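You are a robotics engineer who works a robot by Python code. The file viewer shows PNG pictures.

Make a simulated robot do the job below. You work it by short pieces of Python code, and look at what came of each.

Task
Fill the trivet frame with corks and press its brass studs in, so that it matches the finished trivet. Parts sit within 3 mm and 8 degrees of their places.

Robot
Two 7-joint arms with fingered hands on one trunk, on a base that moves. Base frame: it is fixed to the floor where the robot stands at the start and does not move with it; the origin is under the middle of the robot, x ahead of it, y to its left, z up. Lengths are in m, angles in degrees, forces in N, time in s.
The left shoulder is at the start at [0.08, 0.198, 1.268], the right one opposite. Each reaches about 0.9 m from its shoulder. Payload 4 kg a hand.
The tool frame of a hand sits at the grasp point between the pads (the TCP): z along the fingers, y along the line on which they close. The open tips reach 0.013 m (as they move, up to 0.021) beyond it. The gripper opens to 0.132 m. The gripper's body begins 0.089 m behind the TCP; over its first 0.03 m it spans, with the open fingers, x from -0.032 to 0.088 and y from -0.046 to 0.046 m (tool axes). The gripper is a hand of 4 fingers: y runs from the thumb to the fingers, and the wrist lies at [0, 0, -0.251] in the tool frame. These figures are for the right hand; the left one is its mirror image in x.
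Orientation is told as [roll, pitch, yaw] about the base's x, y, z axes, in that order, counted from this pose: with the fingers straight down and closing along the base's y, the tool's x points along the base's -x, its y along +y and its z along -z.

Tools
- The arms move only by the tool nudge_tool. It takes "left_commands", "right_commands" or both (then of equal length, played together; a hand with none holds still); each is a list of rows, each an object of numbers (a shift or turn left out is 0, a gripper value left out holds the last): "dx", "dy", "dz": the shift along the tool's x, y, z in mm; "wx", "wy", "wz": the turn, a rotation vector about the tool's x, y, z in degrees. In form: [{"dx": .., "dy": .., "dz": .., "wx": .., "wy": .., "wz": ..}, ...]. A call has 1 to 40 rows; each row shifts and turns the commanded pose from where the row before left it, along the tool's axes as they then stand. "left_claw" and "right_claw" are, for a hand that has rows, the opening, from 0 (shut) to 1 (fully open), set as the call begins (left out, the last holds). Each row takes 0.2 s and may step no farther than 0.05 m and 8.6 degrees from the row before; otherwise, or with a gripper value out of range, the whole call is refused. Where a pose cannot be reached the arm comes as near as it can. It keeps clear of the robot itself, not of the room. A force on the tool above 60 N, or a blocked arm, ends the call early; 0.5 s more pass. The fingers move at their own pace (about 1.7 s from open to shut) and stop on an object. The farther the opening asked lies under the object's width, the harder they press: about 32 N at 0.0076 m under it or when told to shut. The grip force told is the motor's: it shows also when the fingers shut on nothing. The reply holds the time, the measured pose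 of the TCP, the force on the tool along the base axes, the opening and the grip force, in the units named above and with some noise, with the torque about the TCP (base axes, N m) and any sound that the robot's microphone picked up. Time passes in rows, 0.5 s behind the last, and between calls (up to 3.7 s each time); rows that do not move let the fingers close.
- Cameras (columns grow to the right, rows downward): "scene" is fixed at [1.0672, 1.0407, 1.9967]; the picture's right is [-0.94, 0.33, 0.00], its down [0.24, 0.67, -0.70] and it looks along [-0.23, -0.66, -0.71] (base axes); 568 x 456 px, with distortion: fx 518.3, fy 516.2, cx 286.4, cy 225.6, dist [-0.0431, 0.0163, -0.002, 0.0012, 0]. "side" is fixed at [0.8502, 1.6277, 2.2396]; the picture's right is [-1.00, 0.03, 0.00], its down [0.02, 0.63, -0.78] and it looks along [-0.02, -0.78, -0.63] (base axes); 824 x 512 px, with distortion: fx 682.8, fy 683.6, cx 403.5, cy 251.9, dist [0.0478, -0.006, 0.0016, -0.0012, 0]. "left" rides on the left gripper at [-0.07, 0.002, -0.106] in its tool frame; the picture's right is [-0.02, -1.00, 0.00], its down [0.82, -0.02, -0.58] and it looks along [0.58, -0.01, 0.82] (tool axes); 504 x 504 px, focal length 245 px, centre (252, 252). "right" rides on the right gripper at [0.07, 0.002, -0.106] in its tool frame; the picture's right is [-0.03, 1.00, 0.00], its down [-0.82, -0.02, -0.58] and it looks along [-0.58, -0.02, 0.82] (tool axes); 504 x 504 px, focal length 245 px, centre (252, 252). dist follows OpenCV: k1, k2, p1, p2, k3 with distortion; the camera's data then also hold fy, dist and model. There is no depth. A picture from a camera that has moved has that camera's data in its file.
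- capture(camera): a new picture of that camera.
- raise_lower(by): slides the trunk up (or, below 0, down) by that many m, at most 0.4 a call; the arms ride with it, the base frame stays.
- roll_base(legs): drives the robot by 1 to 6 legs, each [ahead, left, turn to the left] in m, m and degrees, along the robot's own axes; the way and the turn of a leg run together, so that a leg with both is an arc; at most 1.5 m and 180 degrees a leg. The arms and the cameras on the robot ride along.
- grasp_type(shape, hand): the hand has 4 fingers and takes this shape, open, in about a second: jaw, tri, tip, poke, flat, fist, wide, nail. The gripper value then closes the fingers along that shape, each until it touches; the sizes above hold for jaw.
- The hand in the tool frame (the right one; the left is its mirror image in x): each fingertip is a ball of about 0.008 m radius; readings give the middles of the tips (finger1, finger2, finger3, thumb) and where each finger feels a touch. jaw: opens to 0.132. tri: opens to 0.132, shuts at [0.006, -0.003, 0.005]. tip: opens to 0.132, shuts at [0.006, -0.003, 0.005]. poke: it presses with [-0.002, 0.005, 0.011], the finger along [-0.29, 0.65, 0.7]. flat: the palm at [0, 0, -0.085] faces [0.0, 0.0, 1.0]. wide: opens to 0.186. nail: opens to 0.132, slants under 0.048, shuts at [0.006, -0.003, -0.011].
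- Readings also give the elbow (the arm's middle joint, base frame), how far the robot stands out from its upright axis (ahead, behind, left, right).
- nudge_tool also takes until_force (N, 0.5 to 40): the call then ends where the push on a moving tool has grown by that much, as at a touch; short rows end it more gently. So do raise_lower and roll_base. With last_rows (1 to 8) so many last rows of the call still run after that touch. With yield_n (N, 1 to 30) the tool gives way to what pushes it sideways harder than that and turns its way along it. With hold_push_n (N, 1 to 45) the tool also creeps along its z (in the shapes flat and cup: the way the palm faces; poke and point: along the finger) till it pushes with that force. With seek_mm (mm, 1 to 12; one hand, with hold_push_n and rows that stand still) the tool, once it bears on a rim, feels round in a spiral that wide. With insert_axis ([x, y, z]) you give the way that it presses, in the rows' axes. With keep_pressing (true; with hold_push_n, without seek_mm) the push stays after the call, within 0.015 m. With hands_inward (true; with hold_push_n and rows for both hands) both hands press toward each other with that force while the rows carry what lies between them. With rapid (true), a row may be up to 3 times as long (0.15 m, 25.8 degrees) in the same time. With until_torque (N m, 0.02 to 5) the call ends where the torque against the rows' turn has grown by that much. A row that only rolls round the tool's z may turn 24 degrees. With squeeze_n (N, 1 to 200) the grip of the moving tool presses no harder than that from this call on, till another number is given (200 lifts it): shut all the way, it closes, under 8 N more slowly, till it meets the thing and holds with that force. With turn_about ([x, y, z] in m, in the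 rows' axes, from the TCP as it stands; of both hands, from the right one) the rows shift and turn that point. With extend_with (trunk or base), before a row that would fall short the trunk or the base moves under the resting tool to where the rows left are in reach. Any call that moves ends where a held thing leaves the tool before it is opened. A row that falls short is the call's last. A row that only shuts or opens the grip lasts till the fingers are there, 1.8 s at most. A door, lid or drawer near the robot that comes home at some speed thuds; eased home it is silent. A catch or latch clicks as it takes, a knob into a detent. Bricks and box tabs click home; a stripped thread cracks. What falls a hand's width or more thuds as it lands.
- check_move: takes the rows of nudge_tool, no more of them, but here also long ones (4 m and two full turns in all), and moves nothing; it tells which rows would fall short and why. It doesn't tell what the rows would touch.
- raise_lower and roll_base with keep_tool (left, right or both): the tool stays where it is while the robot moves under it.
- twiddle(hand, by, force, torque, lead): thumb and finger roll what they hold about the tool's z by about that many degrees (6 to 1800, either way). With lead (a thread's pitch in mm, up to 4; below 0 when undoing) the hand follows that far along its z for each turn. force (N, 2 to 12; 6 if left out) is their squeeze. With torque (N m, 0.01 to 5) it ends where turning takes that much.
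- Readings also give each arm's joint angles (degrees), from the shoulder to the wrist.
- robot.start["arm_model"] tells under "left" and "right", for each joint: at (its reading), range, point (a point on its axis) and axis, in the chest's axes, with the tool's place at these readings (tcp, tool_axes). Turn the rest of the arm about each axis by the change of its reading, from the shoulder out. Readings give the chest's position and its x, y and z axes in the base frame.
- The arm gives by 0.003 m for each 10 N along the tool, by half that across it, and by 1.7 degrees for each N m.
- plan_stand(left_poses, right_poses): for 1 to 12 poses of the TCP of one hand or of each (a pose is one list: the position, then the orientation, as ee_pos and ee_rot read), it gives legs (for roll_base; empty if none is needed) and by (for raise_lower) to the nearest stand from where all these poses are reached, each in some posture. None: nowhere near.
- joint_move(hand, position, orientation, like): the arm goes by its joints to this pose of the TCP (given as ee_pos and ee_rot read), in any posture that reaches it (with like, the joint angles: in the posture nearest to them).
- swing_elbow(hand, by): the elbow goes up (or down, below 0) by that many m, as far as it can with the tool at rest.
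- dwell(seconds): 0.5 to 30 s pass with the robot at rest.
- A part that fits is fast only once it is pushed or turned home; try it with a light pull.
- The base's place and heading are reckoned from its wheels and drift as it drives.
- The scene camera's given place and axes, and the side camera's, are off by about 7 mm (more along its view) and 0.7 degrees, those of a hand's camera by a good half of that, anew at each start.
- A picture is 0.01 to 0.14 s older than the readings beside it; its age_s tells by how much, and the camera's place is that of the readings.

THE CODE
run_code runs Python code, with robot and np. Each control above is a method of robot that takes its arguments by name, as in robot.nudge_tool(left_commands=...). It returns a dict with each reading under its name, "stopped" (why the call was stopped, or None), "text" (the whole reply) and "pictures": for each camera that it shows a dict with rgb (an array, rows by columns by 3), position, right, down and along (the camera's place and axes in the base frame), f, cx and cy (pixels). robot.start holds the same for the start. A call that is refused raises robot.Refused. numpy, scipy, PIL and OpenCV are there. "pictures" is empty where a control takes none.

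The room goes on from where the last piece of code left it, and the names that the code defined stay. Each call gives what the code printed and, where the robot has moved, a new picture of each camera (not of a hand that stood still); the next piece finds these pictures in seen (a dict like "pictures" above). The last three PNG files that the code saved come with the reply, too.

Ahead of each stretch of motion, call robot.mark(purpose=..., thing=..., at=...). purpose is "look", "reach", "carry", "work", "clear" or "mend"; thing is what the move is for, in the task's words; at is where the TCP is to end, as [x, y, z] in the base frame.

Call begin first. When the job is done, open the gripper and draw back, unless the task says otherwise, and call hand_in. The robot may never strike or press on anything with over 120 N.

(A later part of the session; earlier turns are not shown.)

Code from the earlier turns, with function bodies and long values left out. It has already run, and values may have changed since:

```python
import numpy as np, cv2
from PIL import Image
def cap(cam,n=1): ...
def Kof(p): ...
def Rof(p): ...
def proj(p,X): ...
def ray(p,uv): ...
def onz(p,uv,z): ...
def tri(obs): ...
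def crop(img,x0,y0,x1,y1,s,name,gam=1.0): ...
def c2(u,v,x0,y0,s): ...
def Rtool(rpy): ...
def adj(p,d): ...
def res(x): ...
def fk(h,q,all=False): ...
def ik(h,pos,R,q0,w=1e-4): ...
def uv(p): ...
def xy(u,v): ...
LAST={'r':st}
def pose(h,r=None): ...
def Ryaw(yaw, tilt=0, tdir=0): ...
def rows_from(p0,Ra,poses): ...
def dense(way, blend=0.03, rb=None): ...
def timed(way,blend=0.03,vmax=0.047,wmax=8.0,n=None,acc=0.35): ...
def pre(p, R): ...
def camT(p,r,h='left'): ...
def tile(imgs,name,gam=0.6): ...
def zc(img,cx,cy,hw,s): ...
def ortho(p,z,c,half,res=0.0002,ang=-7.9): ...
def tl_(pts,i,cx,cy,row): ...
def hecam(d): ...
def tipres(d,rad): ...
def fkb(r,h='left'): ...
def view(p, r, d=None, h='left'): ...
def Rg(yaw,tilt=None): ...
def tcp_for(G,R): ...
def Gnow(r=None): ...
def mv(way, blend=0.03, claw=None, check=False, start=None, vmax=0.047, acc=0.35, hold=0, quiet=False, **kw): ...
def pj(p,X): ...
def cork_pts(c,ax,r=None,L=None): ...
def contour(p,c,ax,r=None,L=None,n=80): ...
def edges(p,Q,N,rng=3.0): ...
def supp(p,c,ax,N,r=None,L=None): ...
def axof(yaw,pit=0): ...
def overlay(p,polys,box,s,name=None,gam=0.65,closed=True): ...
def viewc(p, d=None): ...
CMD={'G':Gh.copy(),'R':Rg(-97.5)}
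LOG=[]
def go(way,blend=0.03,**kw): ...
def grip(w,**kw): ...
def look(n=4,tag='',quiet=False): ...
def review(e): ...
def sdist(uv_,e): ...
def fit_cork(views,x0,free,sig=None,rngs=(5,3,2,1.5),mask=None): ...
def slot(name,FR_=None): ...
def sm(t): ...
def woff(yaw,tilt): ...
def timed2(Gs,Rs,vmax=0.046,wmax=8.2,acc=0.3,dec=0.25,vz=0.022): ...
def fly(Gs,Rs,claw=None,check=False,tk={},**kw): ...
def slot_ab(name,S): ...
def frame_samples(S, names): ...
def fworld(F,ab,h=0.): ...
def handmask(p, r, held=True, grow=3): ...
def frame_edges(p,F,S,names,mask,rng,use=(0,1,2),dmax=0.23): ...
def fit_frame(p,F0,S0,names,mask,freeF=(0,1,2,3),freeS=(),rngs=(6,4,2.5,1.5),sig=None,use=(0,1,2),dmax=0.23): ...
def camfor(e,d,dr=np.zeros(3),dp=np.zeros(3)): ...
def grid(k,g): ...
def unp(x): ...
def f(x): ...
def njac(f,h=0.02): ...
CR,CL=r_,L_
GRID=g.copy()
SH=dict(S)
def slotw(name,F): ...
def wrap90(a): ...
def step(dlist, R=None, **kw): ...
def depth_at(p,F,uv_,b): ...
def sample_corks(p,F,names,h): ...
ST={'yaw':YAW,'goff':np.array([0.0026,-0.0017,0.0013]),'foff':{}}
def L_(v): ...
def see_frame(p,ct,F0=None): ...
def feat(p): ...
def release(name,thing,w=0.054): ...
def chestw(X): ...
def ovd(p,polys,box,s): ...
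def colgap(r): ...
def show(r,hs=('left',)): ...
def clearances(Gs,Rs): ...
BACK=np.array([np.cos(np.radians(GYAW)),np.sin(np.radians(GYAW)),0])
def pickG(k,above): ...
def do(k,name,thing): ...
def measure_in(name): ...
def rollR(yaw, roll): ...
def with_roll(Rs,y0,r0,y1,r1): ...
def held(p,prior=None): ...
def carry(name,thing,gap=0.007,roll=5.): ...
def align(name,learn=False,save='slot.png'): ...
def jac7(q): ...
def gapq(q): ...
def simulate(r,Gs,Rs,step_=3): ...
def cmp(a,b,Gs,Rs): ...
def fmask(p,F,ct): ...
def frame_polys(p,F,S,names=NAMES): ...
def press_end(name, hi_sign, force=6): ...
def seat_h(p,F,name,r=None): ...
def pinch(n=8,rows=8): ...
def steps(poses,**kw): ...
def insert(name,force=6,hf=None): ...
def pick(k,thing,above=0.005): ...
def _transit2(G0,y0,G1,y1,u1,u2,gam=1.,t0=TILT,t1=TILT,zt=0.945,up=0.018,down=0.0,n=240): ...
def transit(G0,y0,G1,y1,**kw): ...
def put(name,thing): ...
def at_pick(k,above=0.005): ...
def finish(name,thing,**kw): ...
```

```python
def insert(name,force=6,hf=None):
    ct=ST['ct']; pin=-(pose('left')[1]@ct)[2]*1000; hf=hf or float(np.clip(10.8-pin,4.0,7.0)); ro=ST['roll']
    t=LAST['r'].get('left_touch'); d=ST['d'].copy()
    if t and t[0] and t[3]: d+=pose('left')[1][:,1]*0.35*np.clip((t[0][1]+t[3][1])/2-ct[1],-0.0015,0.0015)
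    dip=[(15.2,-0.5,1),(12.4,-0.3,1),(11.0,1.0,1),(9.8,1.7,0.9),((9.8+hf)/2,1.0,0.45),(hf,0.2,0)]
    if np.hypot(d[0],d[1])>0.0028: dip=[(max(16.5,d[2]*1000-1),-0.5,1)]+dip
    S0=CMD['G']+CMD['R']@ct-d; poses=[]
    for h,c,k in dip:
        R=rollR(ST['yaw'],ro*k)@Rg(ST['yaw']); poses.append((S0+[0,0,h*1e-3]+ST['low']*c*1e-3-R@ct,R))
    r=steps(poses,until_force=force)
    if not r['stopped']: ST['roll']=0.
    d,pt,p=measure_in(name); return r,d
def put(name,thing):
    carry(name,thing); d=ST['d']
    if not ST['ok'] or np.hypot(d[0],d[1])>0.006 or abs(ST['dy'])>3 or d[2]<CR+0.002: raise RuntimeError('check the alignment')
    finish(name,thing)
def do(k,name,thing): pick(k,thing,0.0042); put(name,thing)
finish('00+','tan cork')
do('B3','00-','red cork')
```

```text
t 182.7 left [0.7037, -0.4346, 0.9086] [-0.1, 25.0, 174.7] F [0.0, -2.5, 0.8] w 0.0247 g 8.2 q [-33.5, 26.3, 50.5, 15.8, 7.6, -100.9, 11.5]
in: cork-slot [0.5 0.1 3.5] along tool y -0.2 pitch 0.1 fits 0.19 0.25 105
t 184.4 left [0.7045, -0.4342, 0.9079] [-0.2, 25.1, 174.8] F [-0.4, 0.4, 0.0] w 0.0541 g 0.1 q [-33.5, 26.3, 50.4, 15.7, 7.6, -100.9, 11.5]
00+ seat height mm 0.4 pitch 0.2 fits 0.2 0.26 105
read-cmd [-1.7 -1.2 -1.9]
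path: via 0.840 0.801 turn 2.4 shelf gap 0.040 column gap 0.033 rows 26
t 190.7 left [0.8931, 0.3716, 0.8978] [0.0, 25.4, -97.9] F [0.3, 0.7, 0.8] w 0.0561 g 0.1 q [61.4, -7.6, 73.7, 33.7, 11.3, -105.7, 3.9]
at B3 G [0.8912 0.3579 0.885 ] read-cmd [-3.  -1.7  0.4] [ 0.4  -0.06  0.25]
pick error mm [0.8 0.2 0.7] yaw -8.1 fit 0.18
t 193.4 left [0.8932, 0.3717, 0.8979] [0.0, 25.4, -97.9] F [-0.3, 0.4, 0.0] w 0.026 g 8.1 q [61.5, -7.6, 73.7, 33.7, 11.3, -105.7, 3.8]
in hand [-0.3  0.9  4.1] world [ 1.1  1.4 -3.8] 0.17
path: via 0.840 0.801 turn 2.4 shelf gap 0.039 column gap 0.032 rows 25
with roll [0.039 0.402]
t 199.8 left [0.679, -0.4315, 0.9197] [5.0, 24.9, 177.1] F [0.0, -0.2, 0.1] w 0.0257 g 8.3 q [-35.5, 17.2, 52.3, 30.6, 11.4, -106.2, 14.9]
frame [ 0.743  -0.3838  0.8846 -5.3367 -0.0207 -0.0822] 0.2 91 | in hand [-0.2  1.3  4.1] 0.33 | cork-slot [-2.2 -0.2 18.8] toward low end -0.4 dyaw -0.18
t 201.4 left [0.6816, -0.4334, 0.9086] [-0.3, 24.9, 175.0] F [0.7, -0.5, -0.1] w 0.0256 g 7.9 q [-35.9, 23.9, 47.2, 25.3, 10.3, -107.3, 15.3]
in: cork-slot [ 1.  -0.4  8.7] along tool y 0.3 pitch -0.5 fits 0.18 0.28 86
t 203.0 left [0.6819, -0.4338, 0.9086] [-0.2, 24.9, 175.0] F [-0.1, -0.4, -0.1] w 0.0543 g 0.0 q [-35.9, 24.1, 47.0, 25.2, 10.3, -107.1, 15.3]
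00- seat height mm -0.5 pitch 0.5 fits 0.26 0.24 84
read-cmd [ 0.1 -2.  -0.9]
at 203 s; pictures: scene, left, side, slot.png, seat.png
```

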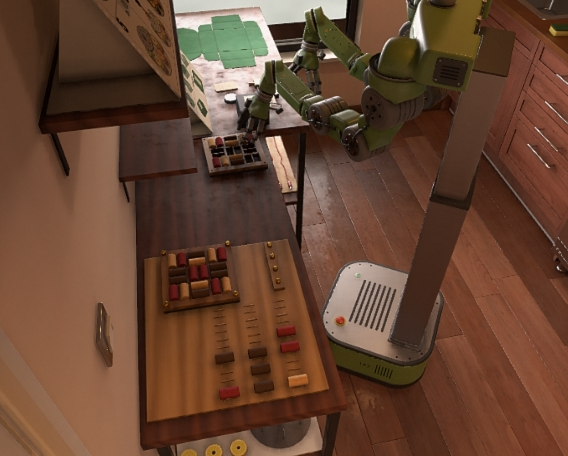

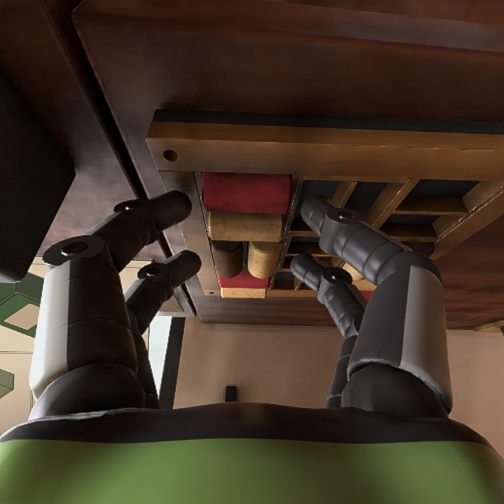

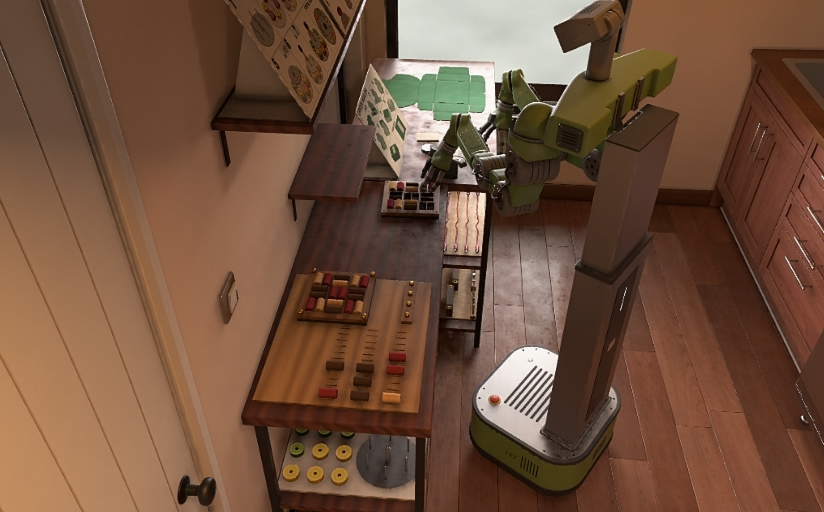

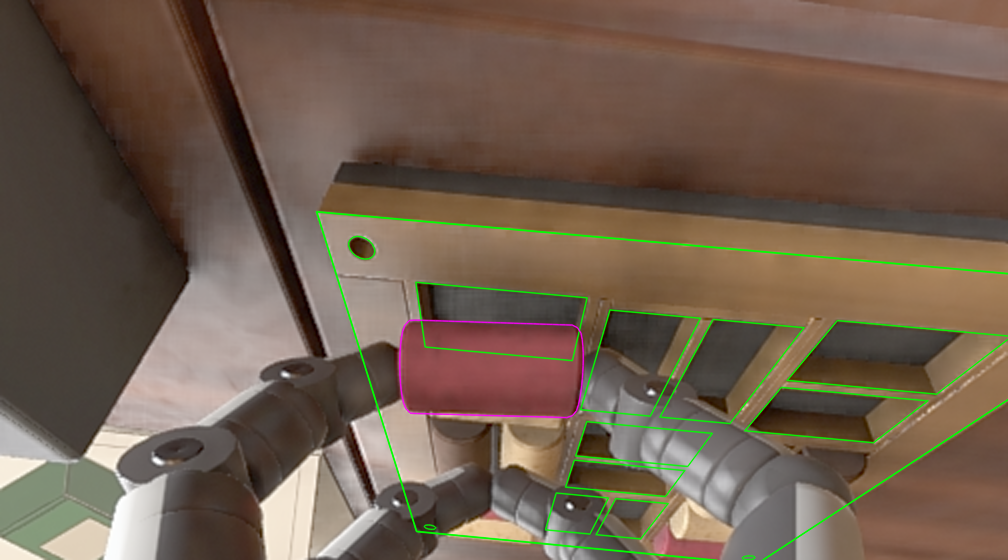

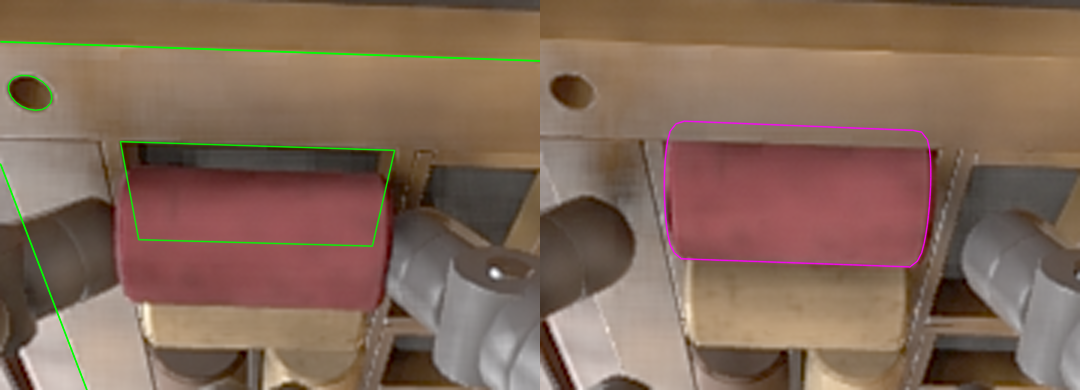

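```python
do('C3','02+','red cork')
do('C6','02-','tan cork')
```

```text
path: via 0.840 0.787 turn 1.6 shelf gap 0.039 column gap 0.030 rows 26
t 209.3 left [0.815, 0.3854, 0.9009] [-0.1, 25.2, -98.2] F [-0.1, -0.3, 0.7] w 0.0555 g 0.0 q [67.5, -25.1, 76.3, 53.8, 14.9, -109.5, -1.9]
at C3 G [0.813  0.3716 0.8882] read-cmd [-2.7  0.8  3.2] [ 0.21  0.06 -0.01]
pick error mm [ 0.6 -1.8 -1.7] yaw -8.2 fit 0.17
t 212.0 left [0.815, 0.3855, 0.901] [-0.1, 25.2, -98.3] F [0.0, -0.3, 0.5] w 0.0256 g 7.9 q [67.5, -25.1, 76.3, 53.8, 14.9, -109.6, -1.9]
in hand [-3.1  0.9  5.3] world [ 0.8 -0.7 -6.2] 0.2
path: via 0.840 0.794 turn 2.4 shelf gap 0.037 column gap 0.028 rows 23
with roll [0.034 0.391]
t 217.5 left [0.7189, -0.3229, 0.9236] [5.2, 24.9, 177.2] F [0.3, 0.3, 0.3] w 0.0257 g 8.5 q [-26.8, -12.5, 76.1, 41.3, 14.6, -108.0, 6.2]
frame [ 0.7417 -0.3845  0.8844 -5.1516  0.1956  0.0251] 0.16 108 | in hand [-2.9  1.4  5.5] 0.24 | cork-slot [-0.7  0.8 20.3] toward low end 0.8 dyaw -0.07
t 219.1 left [0.7191, -0.3249, 0.9076] [-0.4, 25.0, 174.8] F [-0.9, 1.0, -0.5] w 0.0258 g 7.9 q [-28.1, -6.6, 72.2, 35.9, 12.9, -109.9, 7.3]
in: cork-slot [ 1.9 -1.2  4. ] along tool y 1.0 pitch -1.1 fits 0.21 0.24 88
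t 220.8 left [0.7187, -0.325, 0.9078] [-0.3, 25.1, 174.8] F [0.7, 0.5, 0.3] w 0.0537 g 0.1 q [-28.1, -6.7, 72.3, 36.0, 12.9, -109.8, 7.2]
02+ seat height mm -0.0 pitch 0.1 fits 0.17 0.29 79
read-cmd [-2.1  0.2 -0.4]
path: via 0.820 0.787 turn 2.4 shelf gap 0.035 column gap 0.028 rows 27
t 227.4 left [0.8338, 0.5194, 0.8999] [-0.1, 25.4, -97.9] F [-0.1, -0.3, 0.7] w 0.0558 g 0.0 q [80.9, 0.3, 64.3, 36.7, 13.5, -99.0, -17.9]
at C6 G [0.8319 0.5057 0.8871] read-cmd [-3.3 -0.2  2.9] [0.41 0.03 0.29]
pick error mm [ 0.6  2.2 -1.5] yaw -8.1 fit 0.18
t 230.1 left [0.8334, 0.5186, 0.8989] [-0.1, 25.3, -97.9] F [0.0, -0.3, -0.8] w 0.0256 g 8.2 q [80.9, 0.2, 64.4, 36.8, 13.5, -99.0, -17.9]
in hand [0.5 0.7 6.3] world [ 1.1  3.1 -5.5] 0.2
path: via 0.820 0.787 turn 2.4 shelf gap 0.034 column gap 0.024 rows 26
with roll [0.032 0.386]
t 236.6 left [0.6899, -0.3193, 0.9208] [5.3, 24.8, 177.4] F [0.0, -0.3, 0.2] w 0.0251 g 7.8 q [-30.5, -17.8, 81.2, 40.0, 13.3, -107.7, 10.0]
frame [ 0.7421 -0.3849  0.8842 -5.2234  0.141   0.0985] 0.17 63 | in hand [0.8 1.7 6.5] 0.32 | cork-slot [ 1.2  1.5 18.3] toward low end 1.6 dyaw 0.08
t 238.1 left [0.6856, -0.324, 0.9122] [0.1, 25.1, 174.9] F [-0.3, 0.9, 4.8] w 0.0258 g 8.1 q [-32.0, -11.6, 78.2, 34.5, 12.7, -110.7, 11.5]
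in: cork-slot [-0.9 -2.2 10.6] along tool y 2.2 pitch 1.3 fits 0.15 0.15 58
t 240.3 left [0.6858, -0.3242, 0.9121] [-0.1, 25.3, 174.8] F [-0.4, -0.7, 0.6] w 0.0535 g 0.0 q [-32.0, -11.5, 78.2, 34.4, 12.7, -110.8, 11.5]
02- seat height mm 2.1 pitch 0.7 fits 0.15 0.43 55
read-cmd [-1.9 -0.5  2.2]
Traceback (most recent call last):
  File "code65", line 3, in <module>
    do('C6','02-','tan cork')
    ~~^^^^^^^^^^^^^^^^^^^^^^^
  File "code64", line 18, in do
    def do(k,name,thing): pick(k,thing,0.0042); put(name,thing)
                                                ~~~^^^^^^^^^^^^
  File "code64", line 17, in put
    finish(name,thing)
    ~~~~~~^^^^^^^^^^^^
  File "code62", line 6, in finish
    if not -1.5<h<2.0 or abs(pt)>2: raise RuntimeError('check the seat')
                                    ^^^^^^^^^^^^^^^^^^^^^^^^^^^^^^^^^^^^
RuntimeError: check the seat
at 240 s; pictures: scene, left, side, slot.png, seat.png
```

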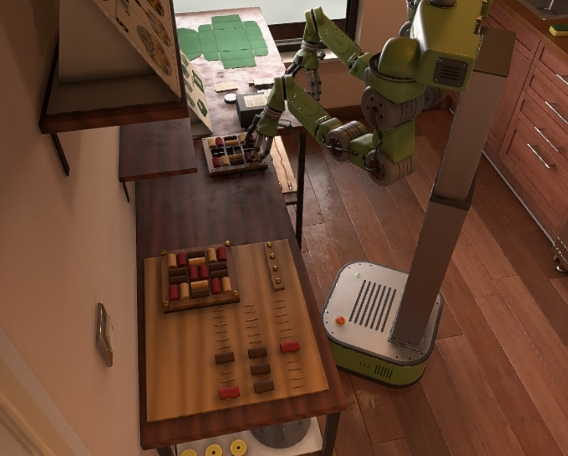

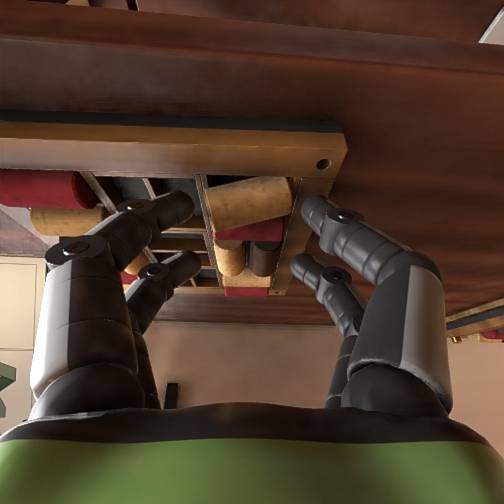

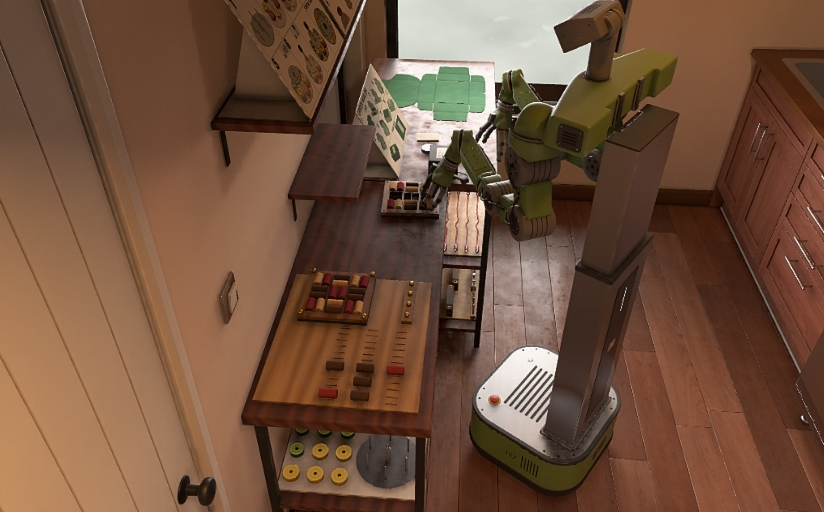

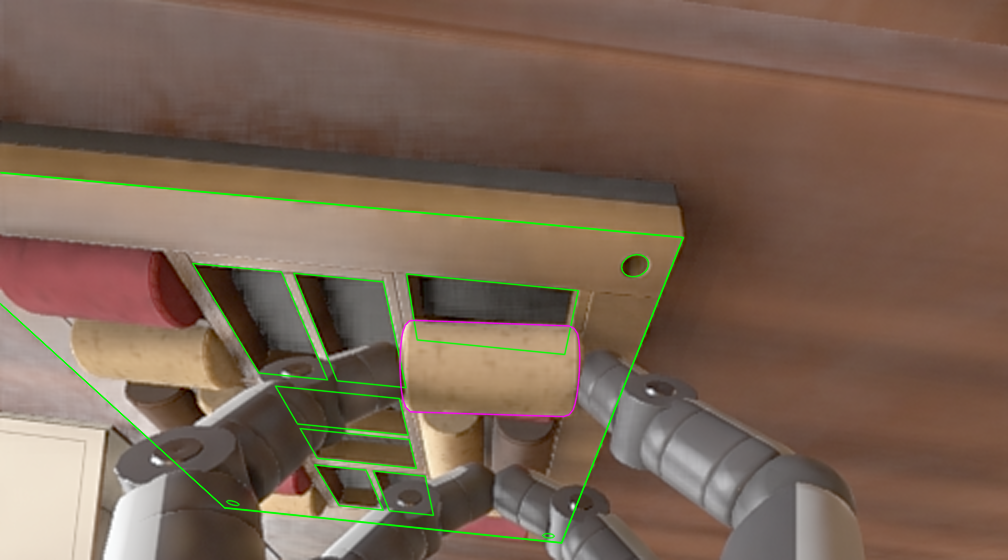

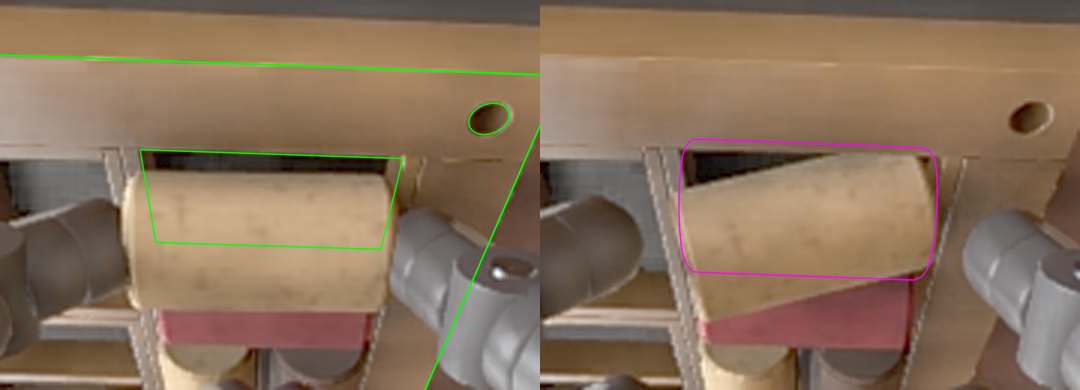

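```python
p=look(8,'leaning'); F,er,n=see_frame(p,None,ST['F']); Sw=slotw('02-',F); ev=axof(F[3]+90)
x,ec=fit_cork([p],[*(Sw+[0,0,0.0065]),F[3]+90,CR,CL,-15],[0,1,2,3,6],sig=[1,3,3,1,6],rngs=(6,4,2,1.5),mask=lambda Q,N:(N[:,1]>-0.3)|(Q[:,0]<245))
d=x[:3]-Sw; print(F.round(4),er,n,'along v',ev@d*1000,'across',axof(F[3])@d*1000,'h',d[2]*1000,'pitch',x[6],x[3],ec)
ax=axof(x[3],x[6]); dn=np.cross(np.cross(ax,[0,0,-1.]),ax); dn/=np.linalg.norm(dn)
for s in(-1,1): c=d+ax*s*CL/2+dn*CR; print('bottom corner',round(ev@c*1000,1),round(c[2]*1000,1))
print('G rel',ev@(p['G']-Sw)*1000,axof(F[3])@(p['G']-Sw)*1000,(p['G']-Sw)[2]*1000)
a=overlay(p,frame_polys(p,F,SH,['02-'])+[(contour(p,x[:3],ax)[0],(255,0,255))],(180,150,320,250),7,gam=0.5)
b=overlay(p,[],(180,150,320,250),7,gam=0.5); Image.fromarray(np.vstack([a,b])).save('a.png')
R9=cap('right',6); crop(R9['f32'],250,270,350,345,9,'b.png',0.7)
```

```text
leaning G [ 0.672  -0.3229  0.8993] read-cmd [-1.9 -0.5  2.2] [ 0.06 -0.31  0.11]
[ 0.7411 -0.3842  0.8836 -5.242   0.1296  0.0338] 0.14759397957987785 55 along v -1.65190120302069 across 1.3177996703941985 h 6.085384698236718 pitch -18.231782861363047 85.49879763806 0.17985537627080816
bottom corner -26.3 1.6
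bottom corner 15.6 -12.2
G rel -0.9686437514346131 -4.9122654040588944 15.605257518307214
at 240 s; pictures: a.png, b.png
```

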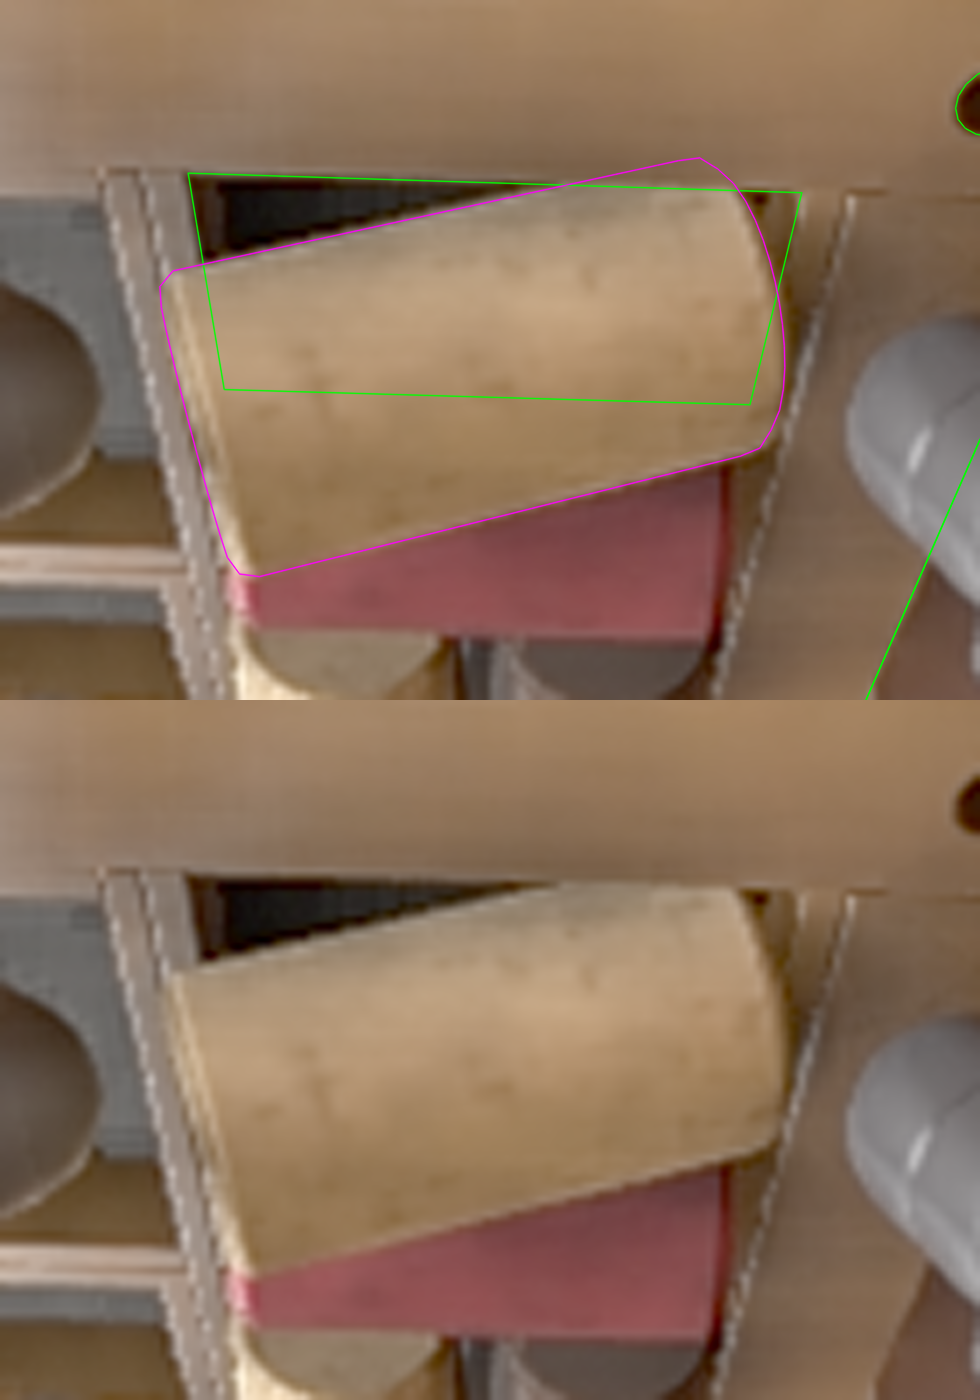

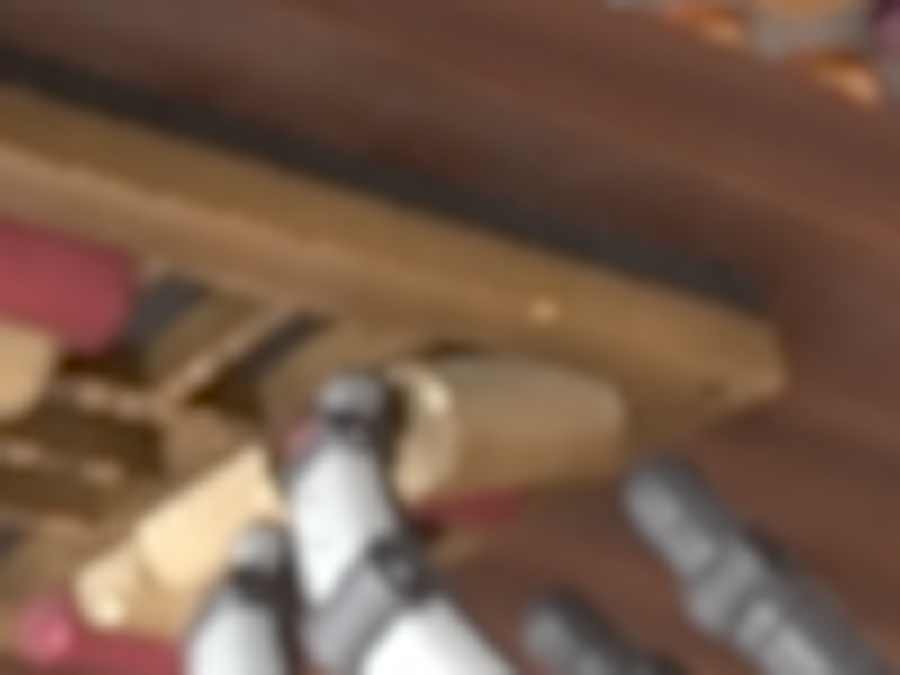

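```python
ST['F']=F; eu=axof(F[3])
robot.mark(purpose='mend',thing='tan cork',at=L_(pose('left')[0]+0.0105*ev+0.0045*eu))
r=step([0.0045*eu+0.003*ev,0.003*ev,0.002*ev,0.0015*ev-[0,0,0.0005],0.0015*ev-[0,0,0.001]],until_force=3); print(r.get('left_touch'))
def lean(name,pit0,save='a.png'):
    p=look(8,'leaning',quiet=True); F,er,n=see_frame(p,None,ST['F']); Sw=slotw(name,F); ST['F']=F; best=None
    a,b,ha,hb=slot_ab(name,SH); yaw=F[3]+(90 if hb>ha else 0); ev=axof(yaw); m=handmask(p,LAST['r'],held=None,grow=0)
    def mk(Q,N): qi=np.clip(Q.round().astype(int),0,503); return (N[:,1]>-0.3)&(m[qi[:,1],qi[:,0]]==0)
    for pt in pit0:
        x,ec=fit_cork([p],[*(Sw+[0,0,0.001+0.022*abs(np.sin(np.radians(pt)))]),yaw,CR,CL,pt],[0,1,2,6],sig=[1,1,2,4],rngs=(5,3,2,1.5),mask=mk)
        print('start',pt,'-> along',round(ev@(x[:3]-Sw)*1000,1),'h',round((x[2]-Sw[2])*1000,1),'pitch',round(x[6],1),'fit',round(ec,2))
    c=pj(p,Sw); overlay(p,frame_polys(p,F,SH,[name]),(c[0]-80,c[1]-40,c[0]+80,c[1]+65),6,save,gam=0.5)
lean('02-',(0,-8,-15))
```

```text
t 241.8 left [0.6931, -0.3148, 0.9086] [0.1, 25.1, 174.7] F [0.7, -0.6, 0.4] w 0.0544 g 0.0 q [-30.9, -14.0, 79.0, 36.1, 12.6, -110.0, 10.1]
[[-0.0186, 0.0309, 0.0082], None, None, None]
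start 0 -> along 0.6 h 2.9 pitch -2.1 fit 0.51
start -8 -> along 0.0 h 5.7 pitch -17.1 fit 0.21
start -15 -> along -0.7 h 9.1 pitch -17.1 fit 0.23
at 242 s; pictures: scene, left, side, a.png
```

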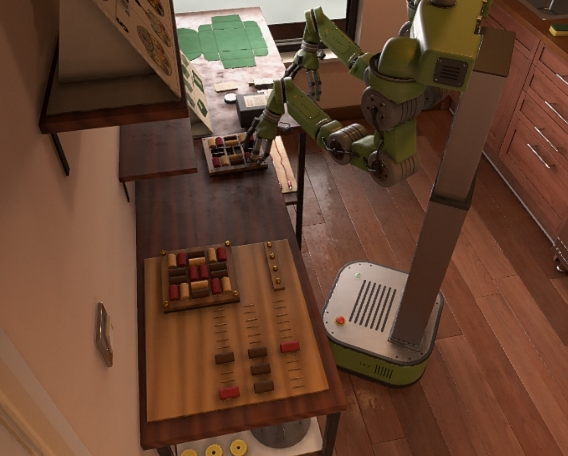

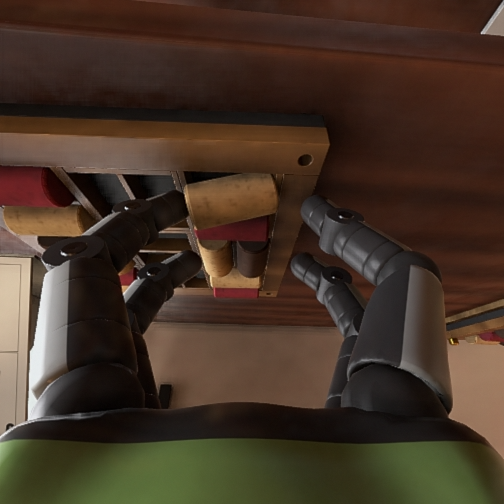

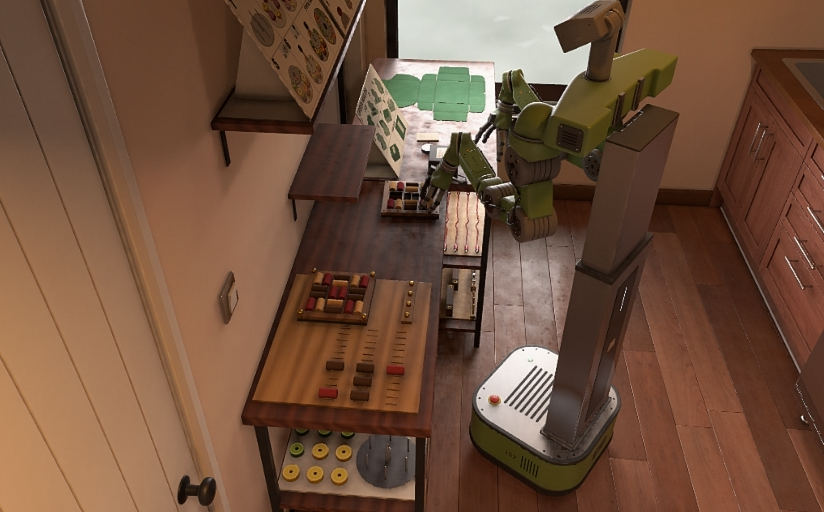

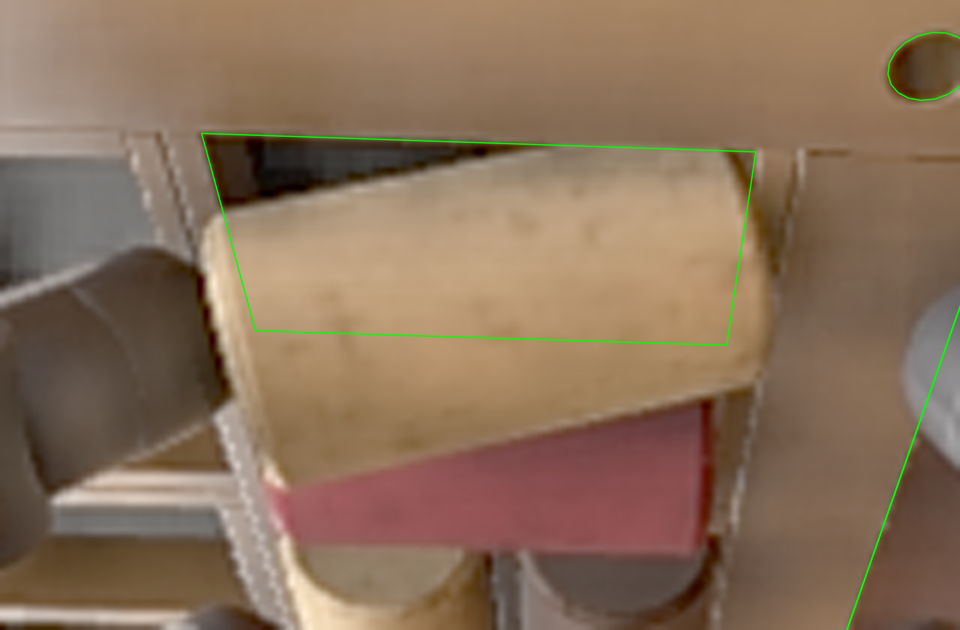

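```python
r=step([0.0012*ev-[0,0,0.0003],0.0008*ev-[0,0,0.0005],0.0007*ev-[0,0,0.0007]],until_force=3); print(r.get('left_touch'))
lean('02-',(0,-8,-15))
```

```text
t 242.9 left [0.691, -0.3132, 0.9077] [0.2, 25.1, 174.8] F [-1.0, -3.3, 2.0] w 0.0547 g 0.0 q [-30.8, -14.9, 79.4, 36.6, 12.6, -109.9, 10.1]
[[-0.0185, 0.0322, 0.0072], None, None, None]
start 0 -> along 0.8 h 3.0 pitch -4.0 fit 0.6
start -8 -> along 0.1 h 8.3 pitch -14.6 fit 0.25
start -15 -> along 0.1 h 8.4 pitch -14.7 fit 0.22
at 243 s; pictures: scene, side, a.png
```

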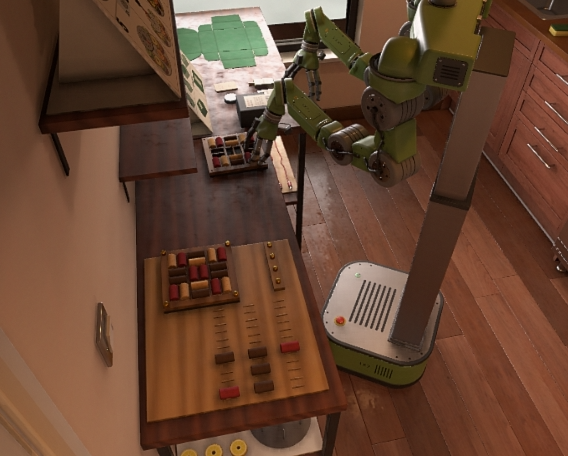

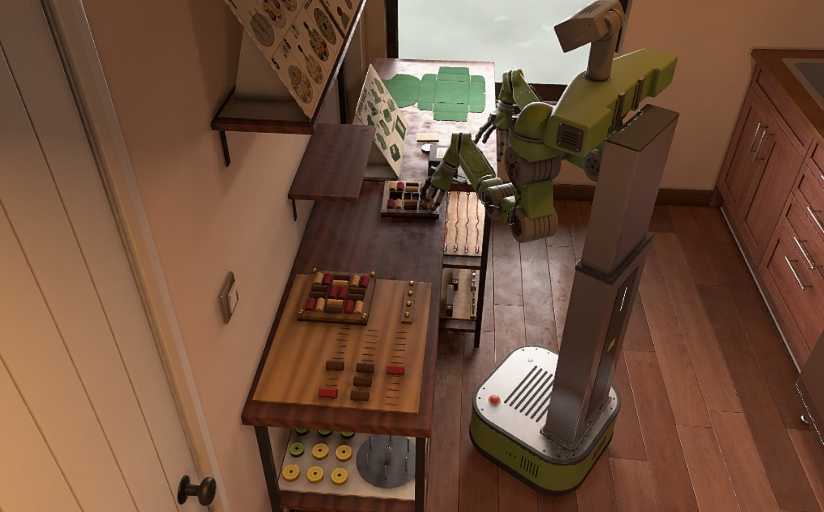

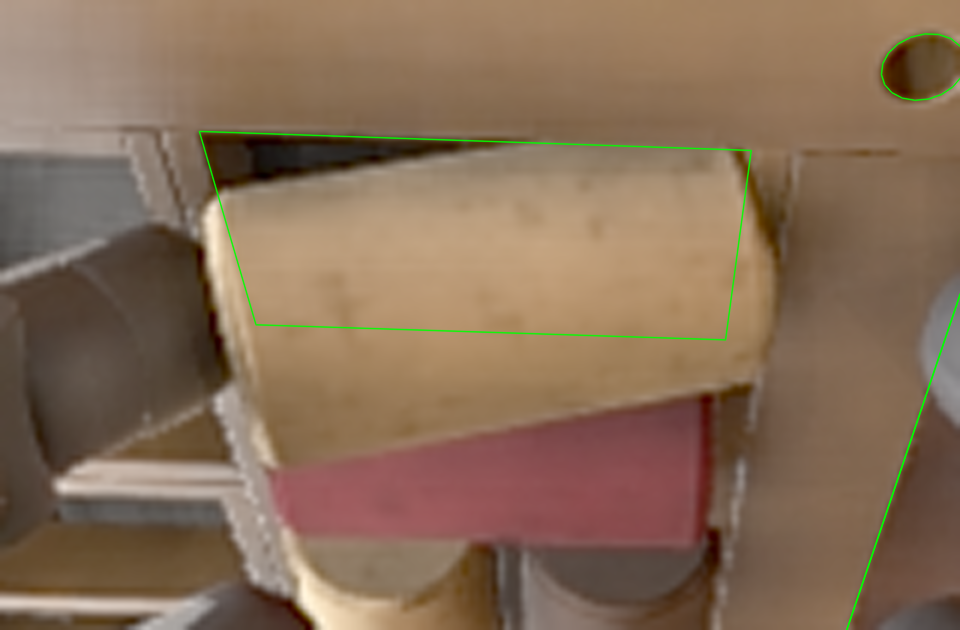

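```python
r=step([[0,0,-0.0012],[0,0,-0.0012],[0,0,-0.001]],until_force=6); print(r.get('left_touch'))
lean('02-',(0,-6,-12))
```

```text
t 243.9 left [0.6904, -0.3143, 0.9059] [0.8, 25.1, 175.1] F [-2.8, -5.3, 5.7] w 0.0541 g 0.0 q [-30.7, -15.0, 79.2, 36.8, 12.5, -109.2, 9.8]
[[-0.0204, 0.0323, 0.0091], None, None, None]
start 0 -> along 1.1 h 3.1 pitch -2.3 fit 0.64
start -6 -> along 0.7 h 5.1 pitch -14.4 fit 0.17
start -12 -> along 0.7 h 5.2 pitch -14.6 fit 0.15
at 244 s; pictures: scene, side, a.png
```

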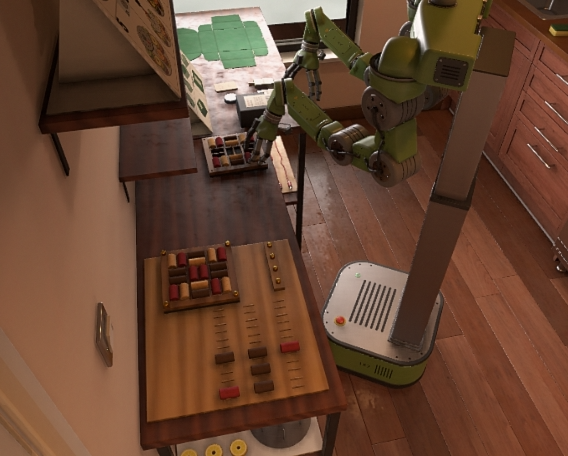

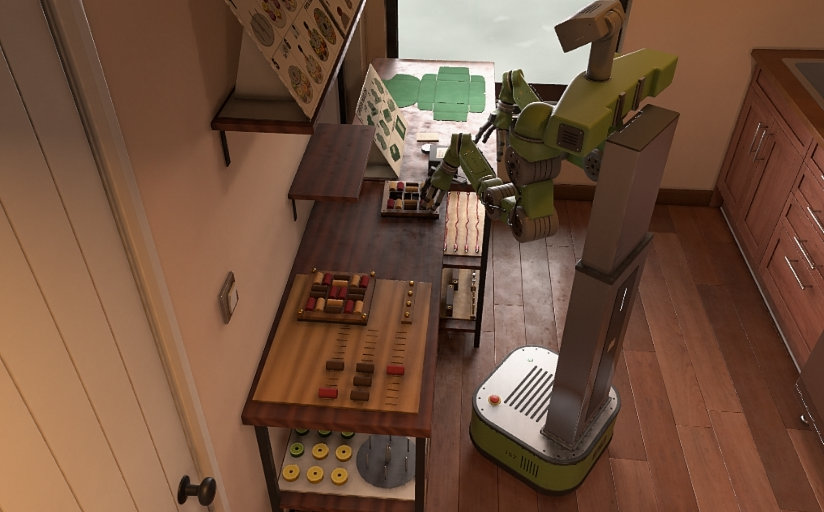

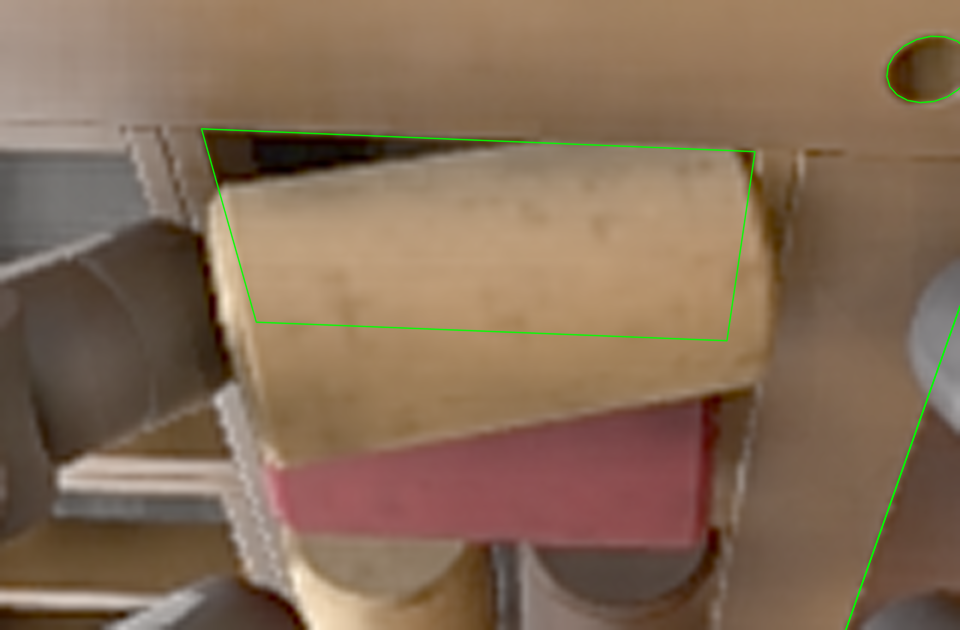

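```python
F=ST['F']; Sw=slotw('02-',F); r=LAST['r']; T,R=pose('left'); print(F.round(4))
tip=T+R@np.array([-0.018,0.0355,0.0052]); rel=tip-Sw; print('tip along,across,up',ev@rel*1000,eu@rel*1000,rel[2]*1000,'read-cmd',(Gnow()-CMD['G'])*1000)
# with the load gone the hand springs to its commanded pose
rel_c=rel-0.6*(Gnow()-CMD['G']-np.array([-0.0012,0,0.001]))
goal=-0.0200*ev+[0,0,0.0335]; d=goal-rel_c; print(d*1000)
hz=np.r_[d[:2],0]
robot.mark(purpose='mend',thing='tan cork',at=L_(T+hz+[0,0,d[2]-0.013]))
r=step([-0.003*ev+[0,0,0.001],[0,0,(d[2]-0.001)*0.5],0.003*ev+[0,0,(d[2]-0.001)*0.4],hz*0.6+[0,0,(d[2]-0.001)*0.1],hz*0.4])
p=look(4,'above end',quiet=True); F,er,n=see_frame(p,None,F); ST['F']=F; T,R=pose('left'); rel=T+R@np.array([-0.018,0.0355,0.0052])-slotw('02-',F); print('tip along,across,up',ev@rel*1000,eu@rel*1000,rel[2]*1000)
lean('02-',(-8,-14))
```

```text
[ 0.7409 -0.385   0.8828 -5.149   0.2572  0.0296]
tip along,across,up -25.40153005382813 -1.2467592209054614 10.938556571486679 read-cmd [-3.0923368  -3.96647889  2.44778725]
[ 0.59963967  2.88514502 23.43011578]
t 245.4 left [0.6926, -0.3087, 0.9266] [0.3, 25.1, 174.9] F [-0.5, -3.5, 2.6] w 0.053 g 0.1 q [-30.5, -15.9, 82.2, 37.2, 14.3, -112.9, 10.4]
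tip along,across,up -21.123597252730985 -0.08726836094041435 31.10303701302042
start -8 -> along 1.4 h 4.9 pitch -0.3 fit 0.22
start -14 -> along 1.9 h 7.2 pitch -7.0 fit 0.31
at 245 s; pictures: scene, left, side, a.png
```

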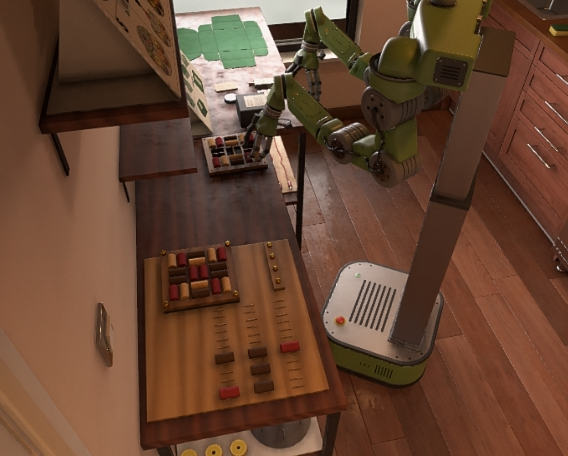

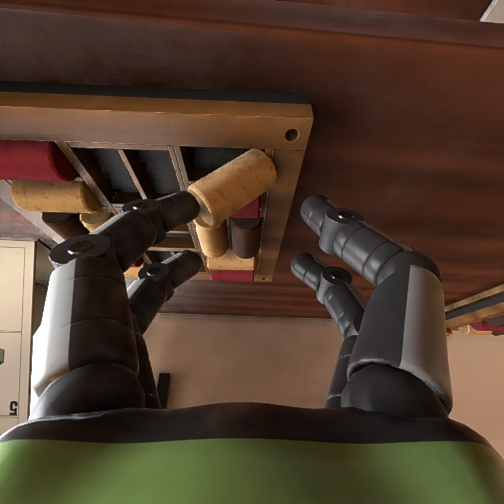

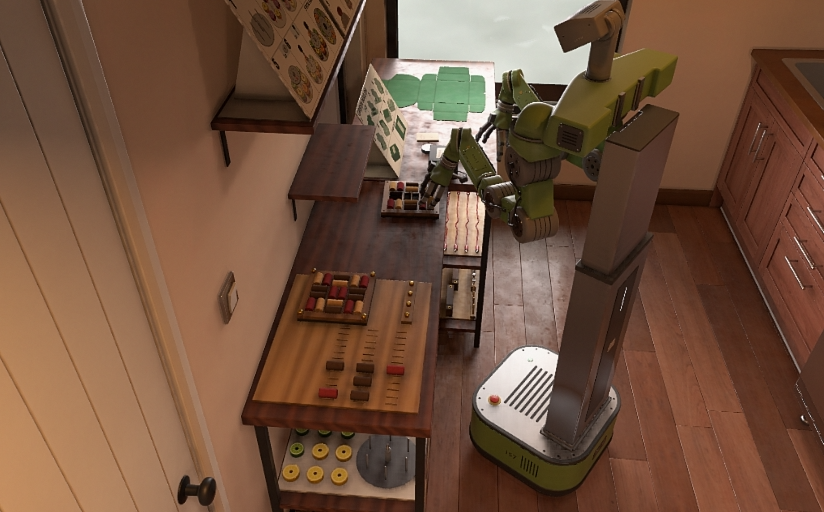

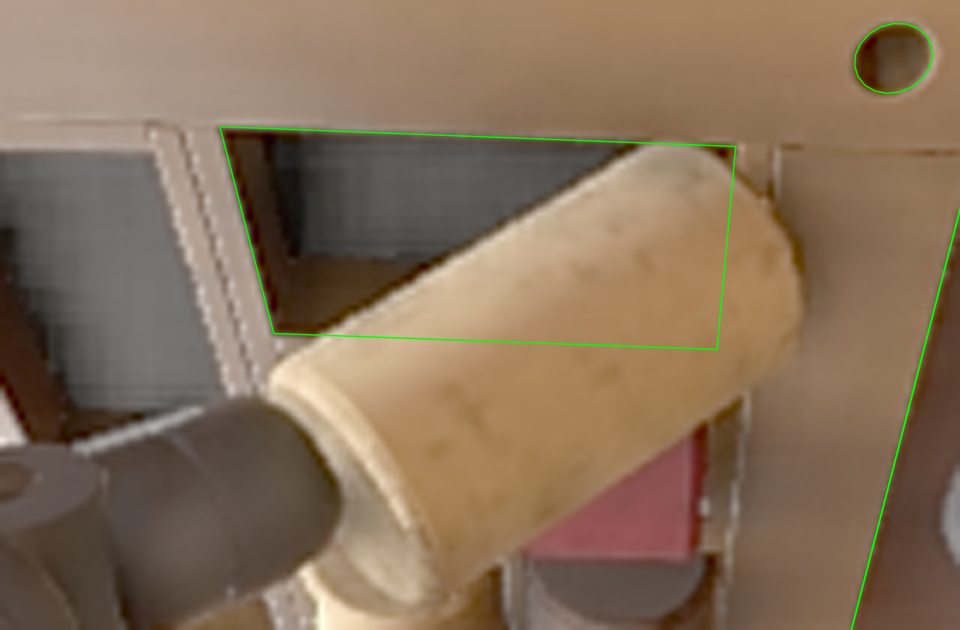

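```python
p=LOG[-1]['p']; F=ST['F']; Sw=slotw('02-',F); m=handmask(p,LAST['r'],held=None,grow=0); print(LAST['r']['left_fingertips'],LAST['r'].get('left_touch'))
def mk(Q,N): qi=np.clip(Q.round().astype(int),0,503); return (Q[:,1]>153)&(Q[:,0]>197)
for pt in(-35,-42):
    x,ec=fit_cork([p],[*(Sw+0.003*ev+[0,0,0.016]),F[3]+90,CR,CL,pt],[0,1,2,3,6],sig=[1,4,4,3,8],rngs=(10,6,4,2,1.5),mask=mk)
    d=x[:3]-Sw; ax=axof(x[3],x[6]); dn=np.cross(np.cross(ax,[0,0,-1.]),ax); dn/=np.linalg.norm(dn)
    print('along',round(ev@d*1000,1),'across',round(eu@d*1000,1),'h',round(d[2]*1000,1),'pitch',round(x[6],1),'yaw',round(x[3],1),round(ec,2),[(round(ev@c*1000,1),round(c[2]*1000,1)) for c in (d+ax*s*CL/2+dn*CR for s in(-1,1))])
overlay(p,frame_polys(p,F,SH,['02-'])+[(contour(p,x[:3],ax)[0],(255,0,255))],(160,125,320,240),6,'a.png',gam=0.5);
R9=cap('right',6); crop(R9['f32'],250,270,350,345,9,'b.png',0.7)
```

```text
[[-0.0177, 0.032, 0.0051], [0.0177, 0.0349, 0.0047], [0.018, -0.0343, 0.0065], [-0.0189, -0.0344, 0.0062]] [[-0.0203, 0.0279, 0.0091], None, None, None]
along 6.0 across -0.0 h 15.7 pitch -44.0 yaw 84.4 0.13 [(np.float64(-18.2), np.float64(22.4)), (np.float64(13.5), np.float64(-8.2))]
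along 6.0 across -0.0 h 15.7 pitch -44.1 yaw 84.4 0.13 [(np.float64(-18.2), np.float64(22.5)), (np.float64(13.5), np.float64(-8.2))]
at 245 s; pictures: a.png, b.png
```

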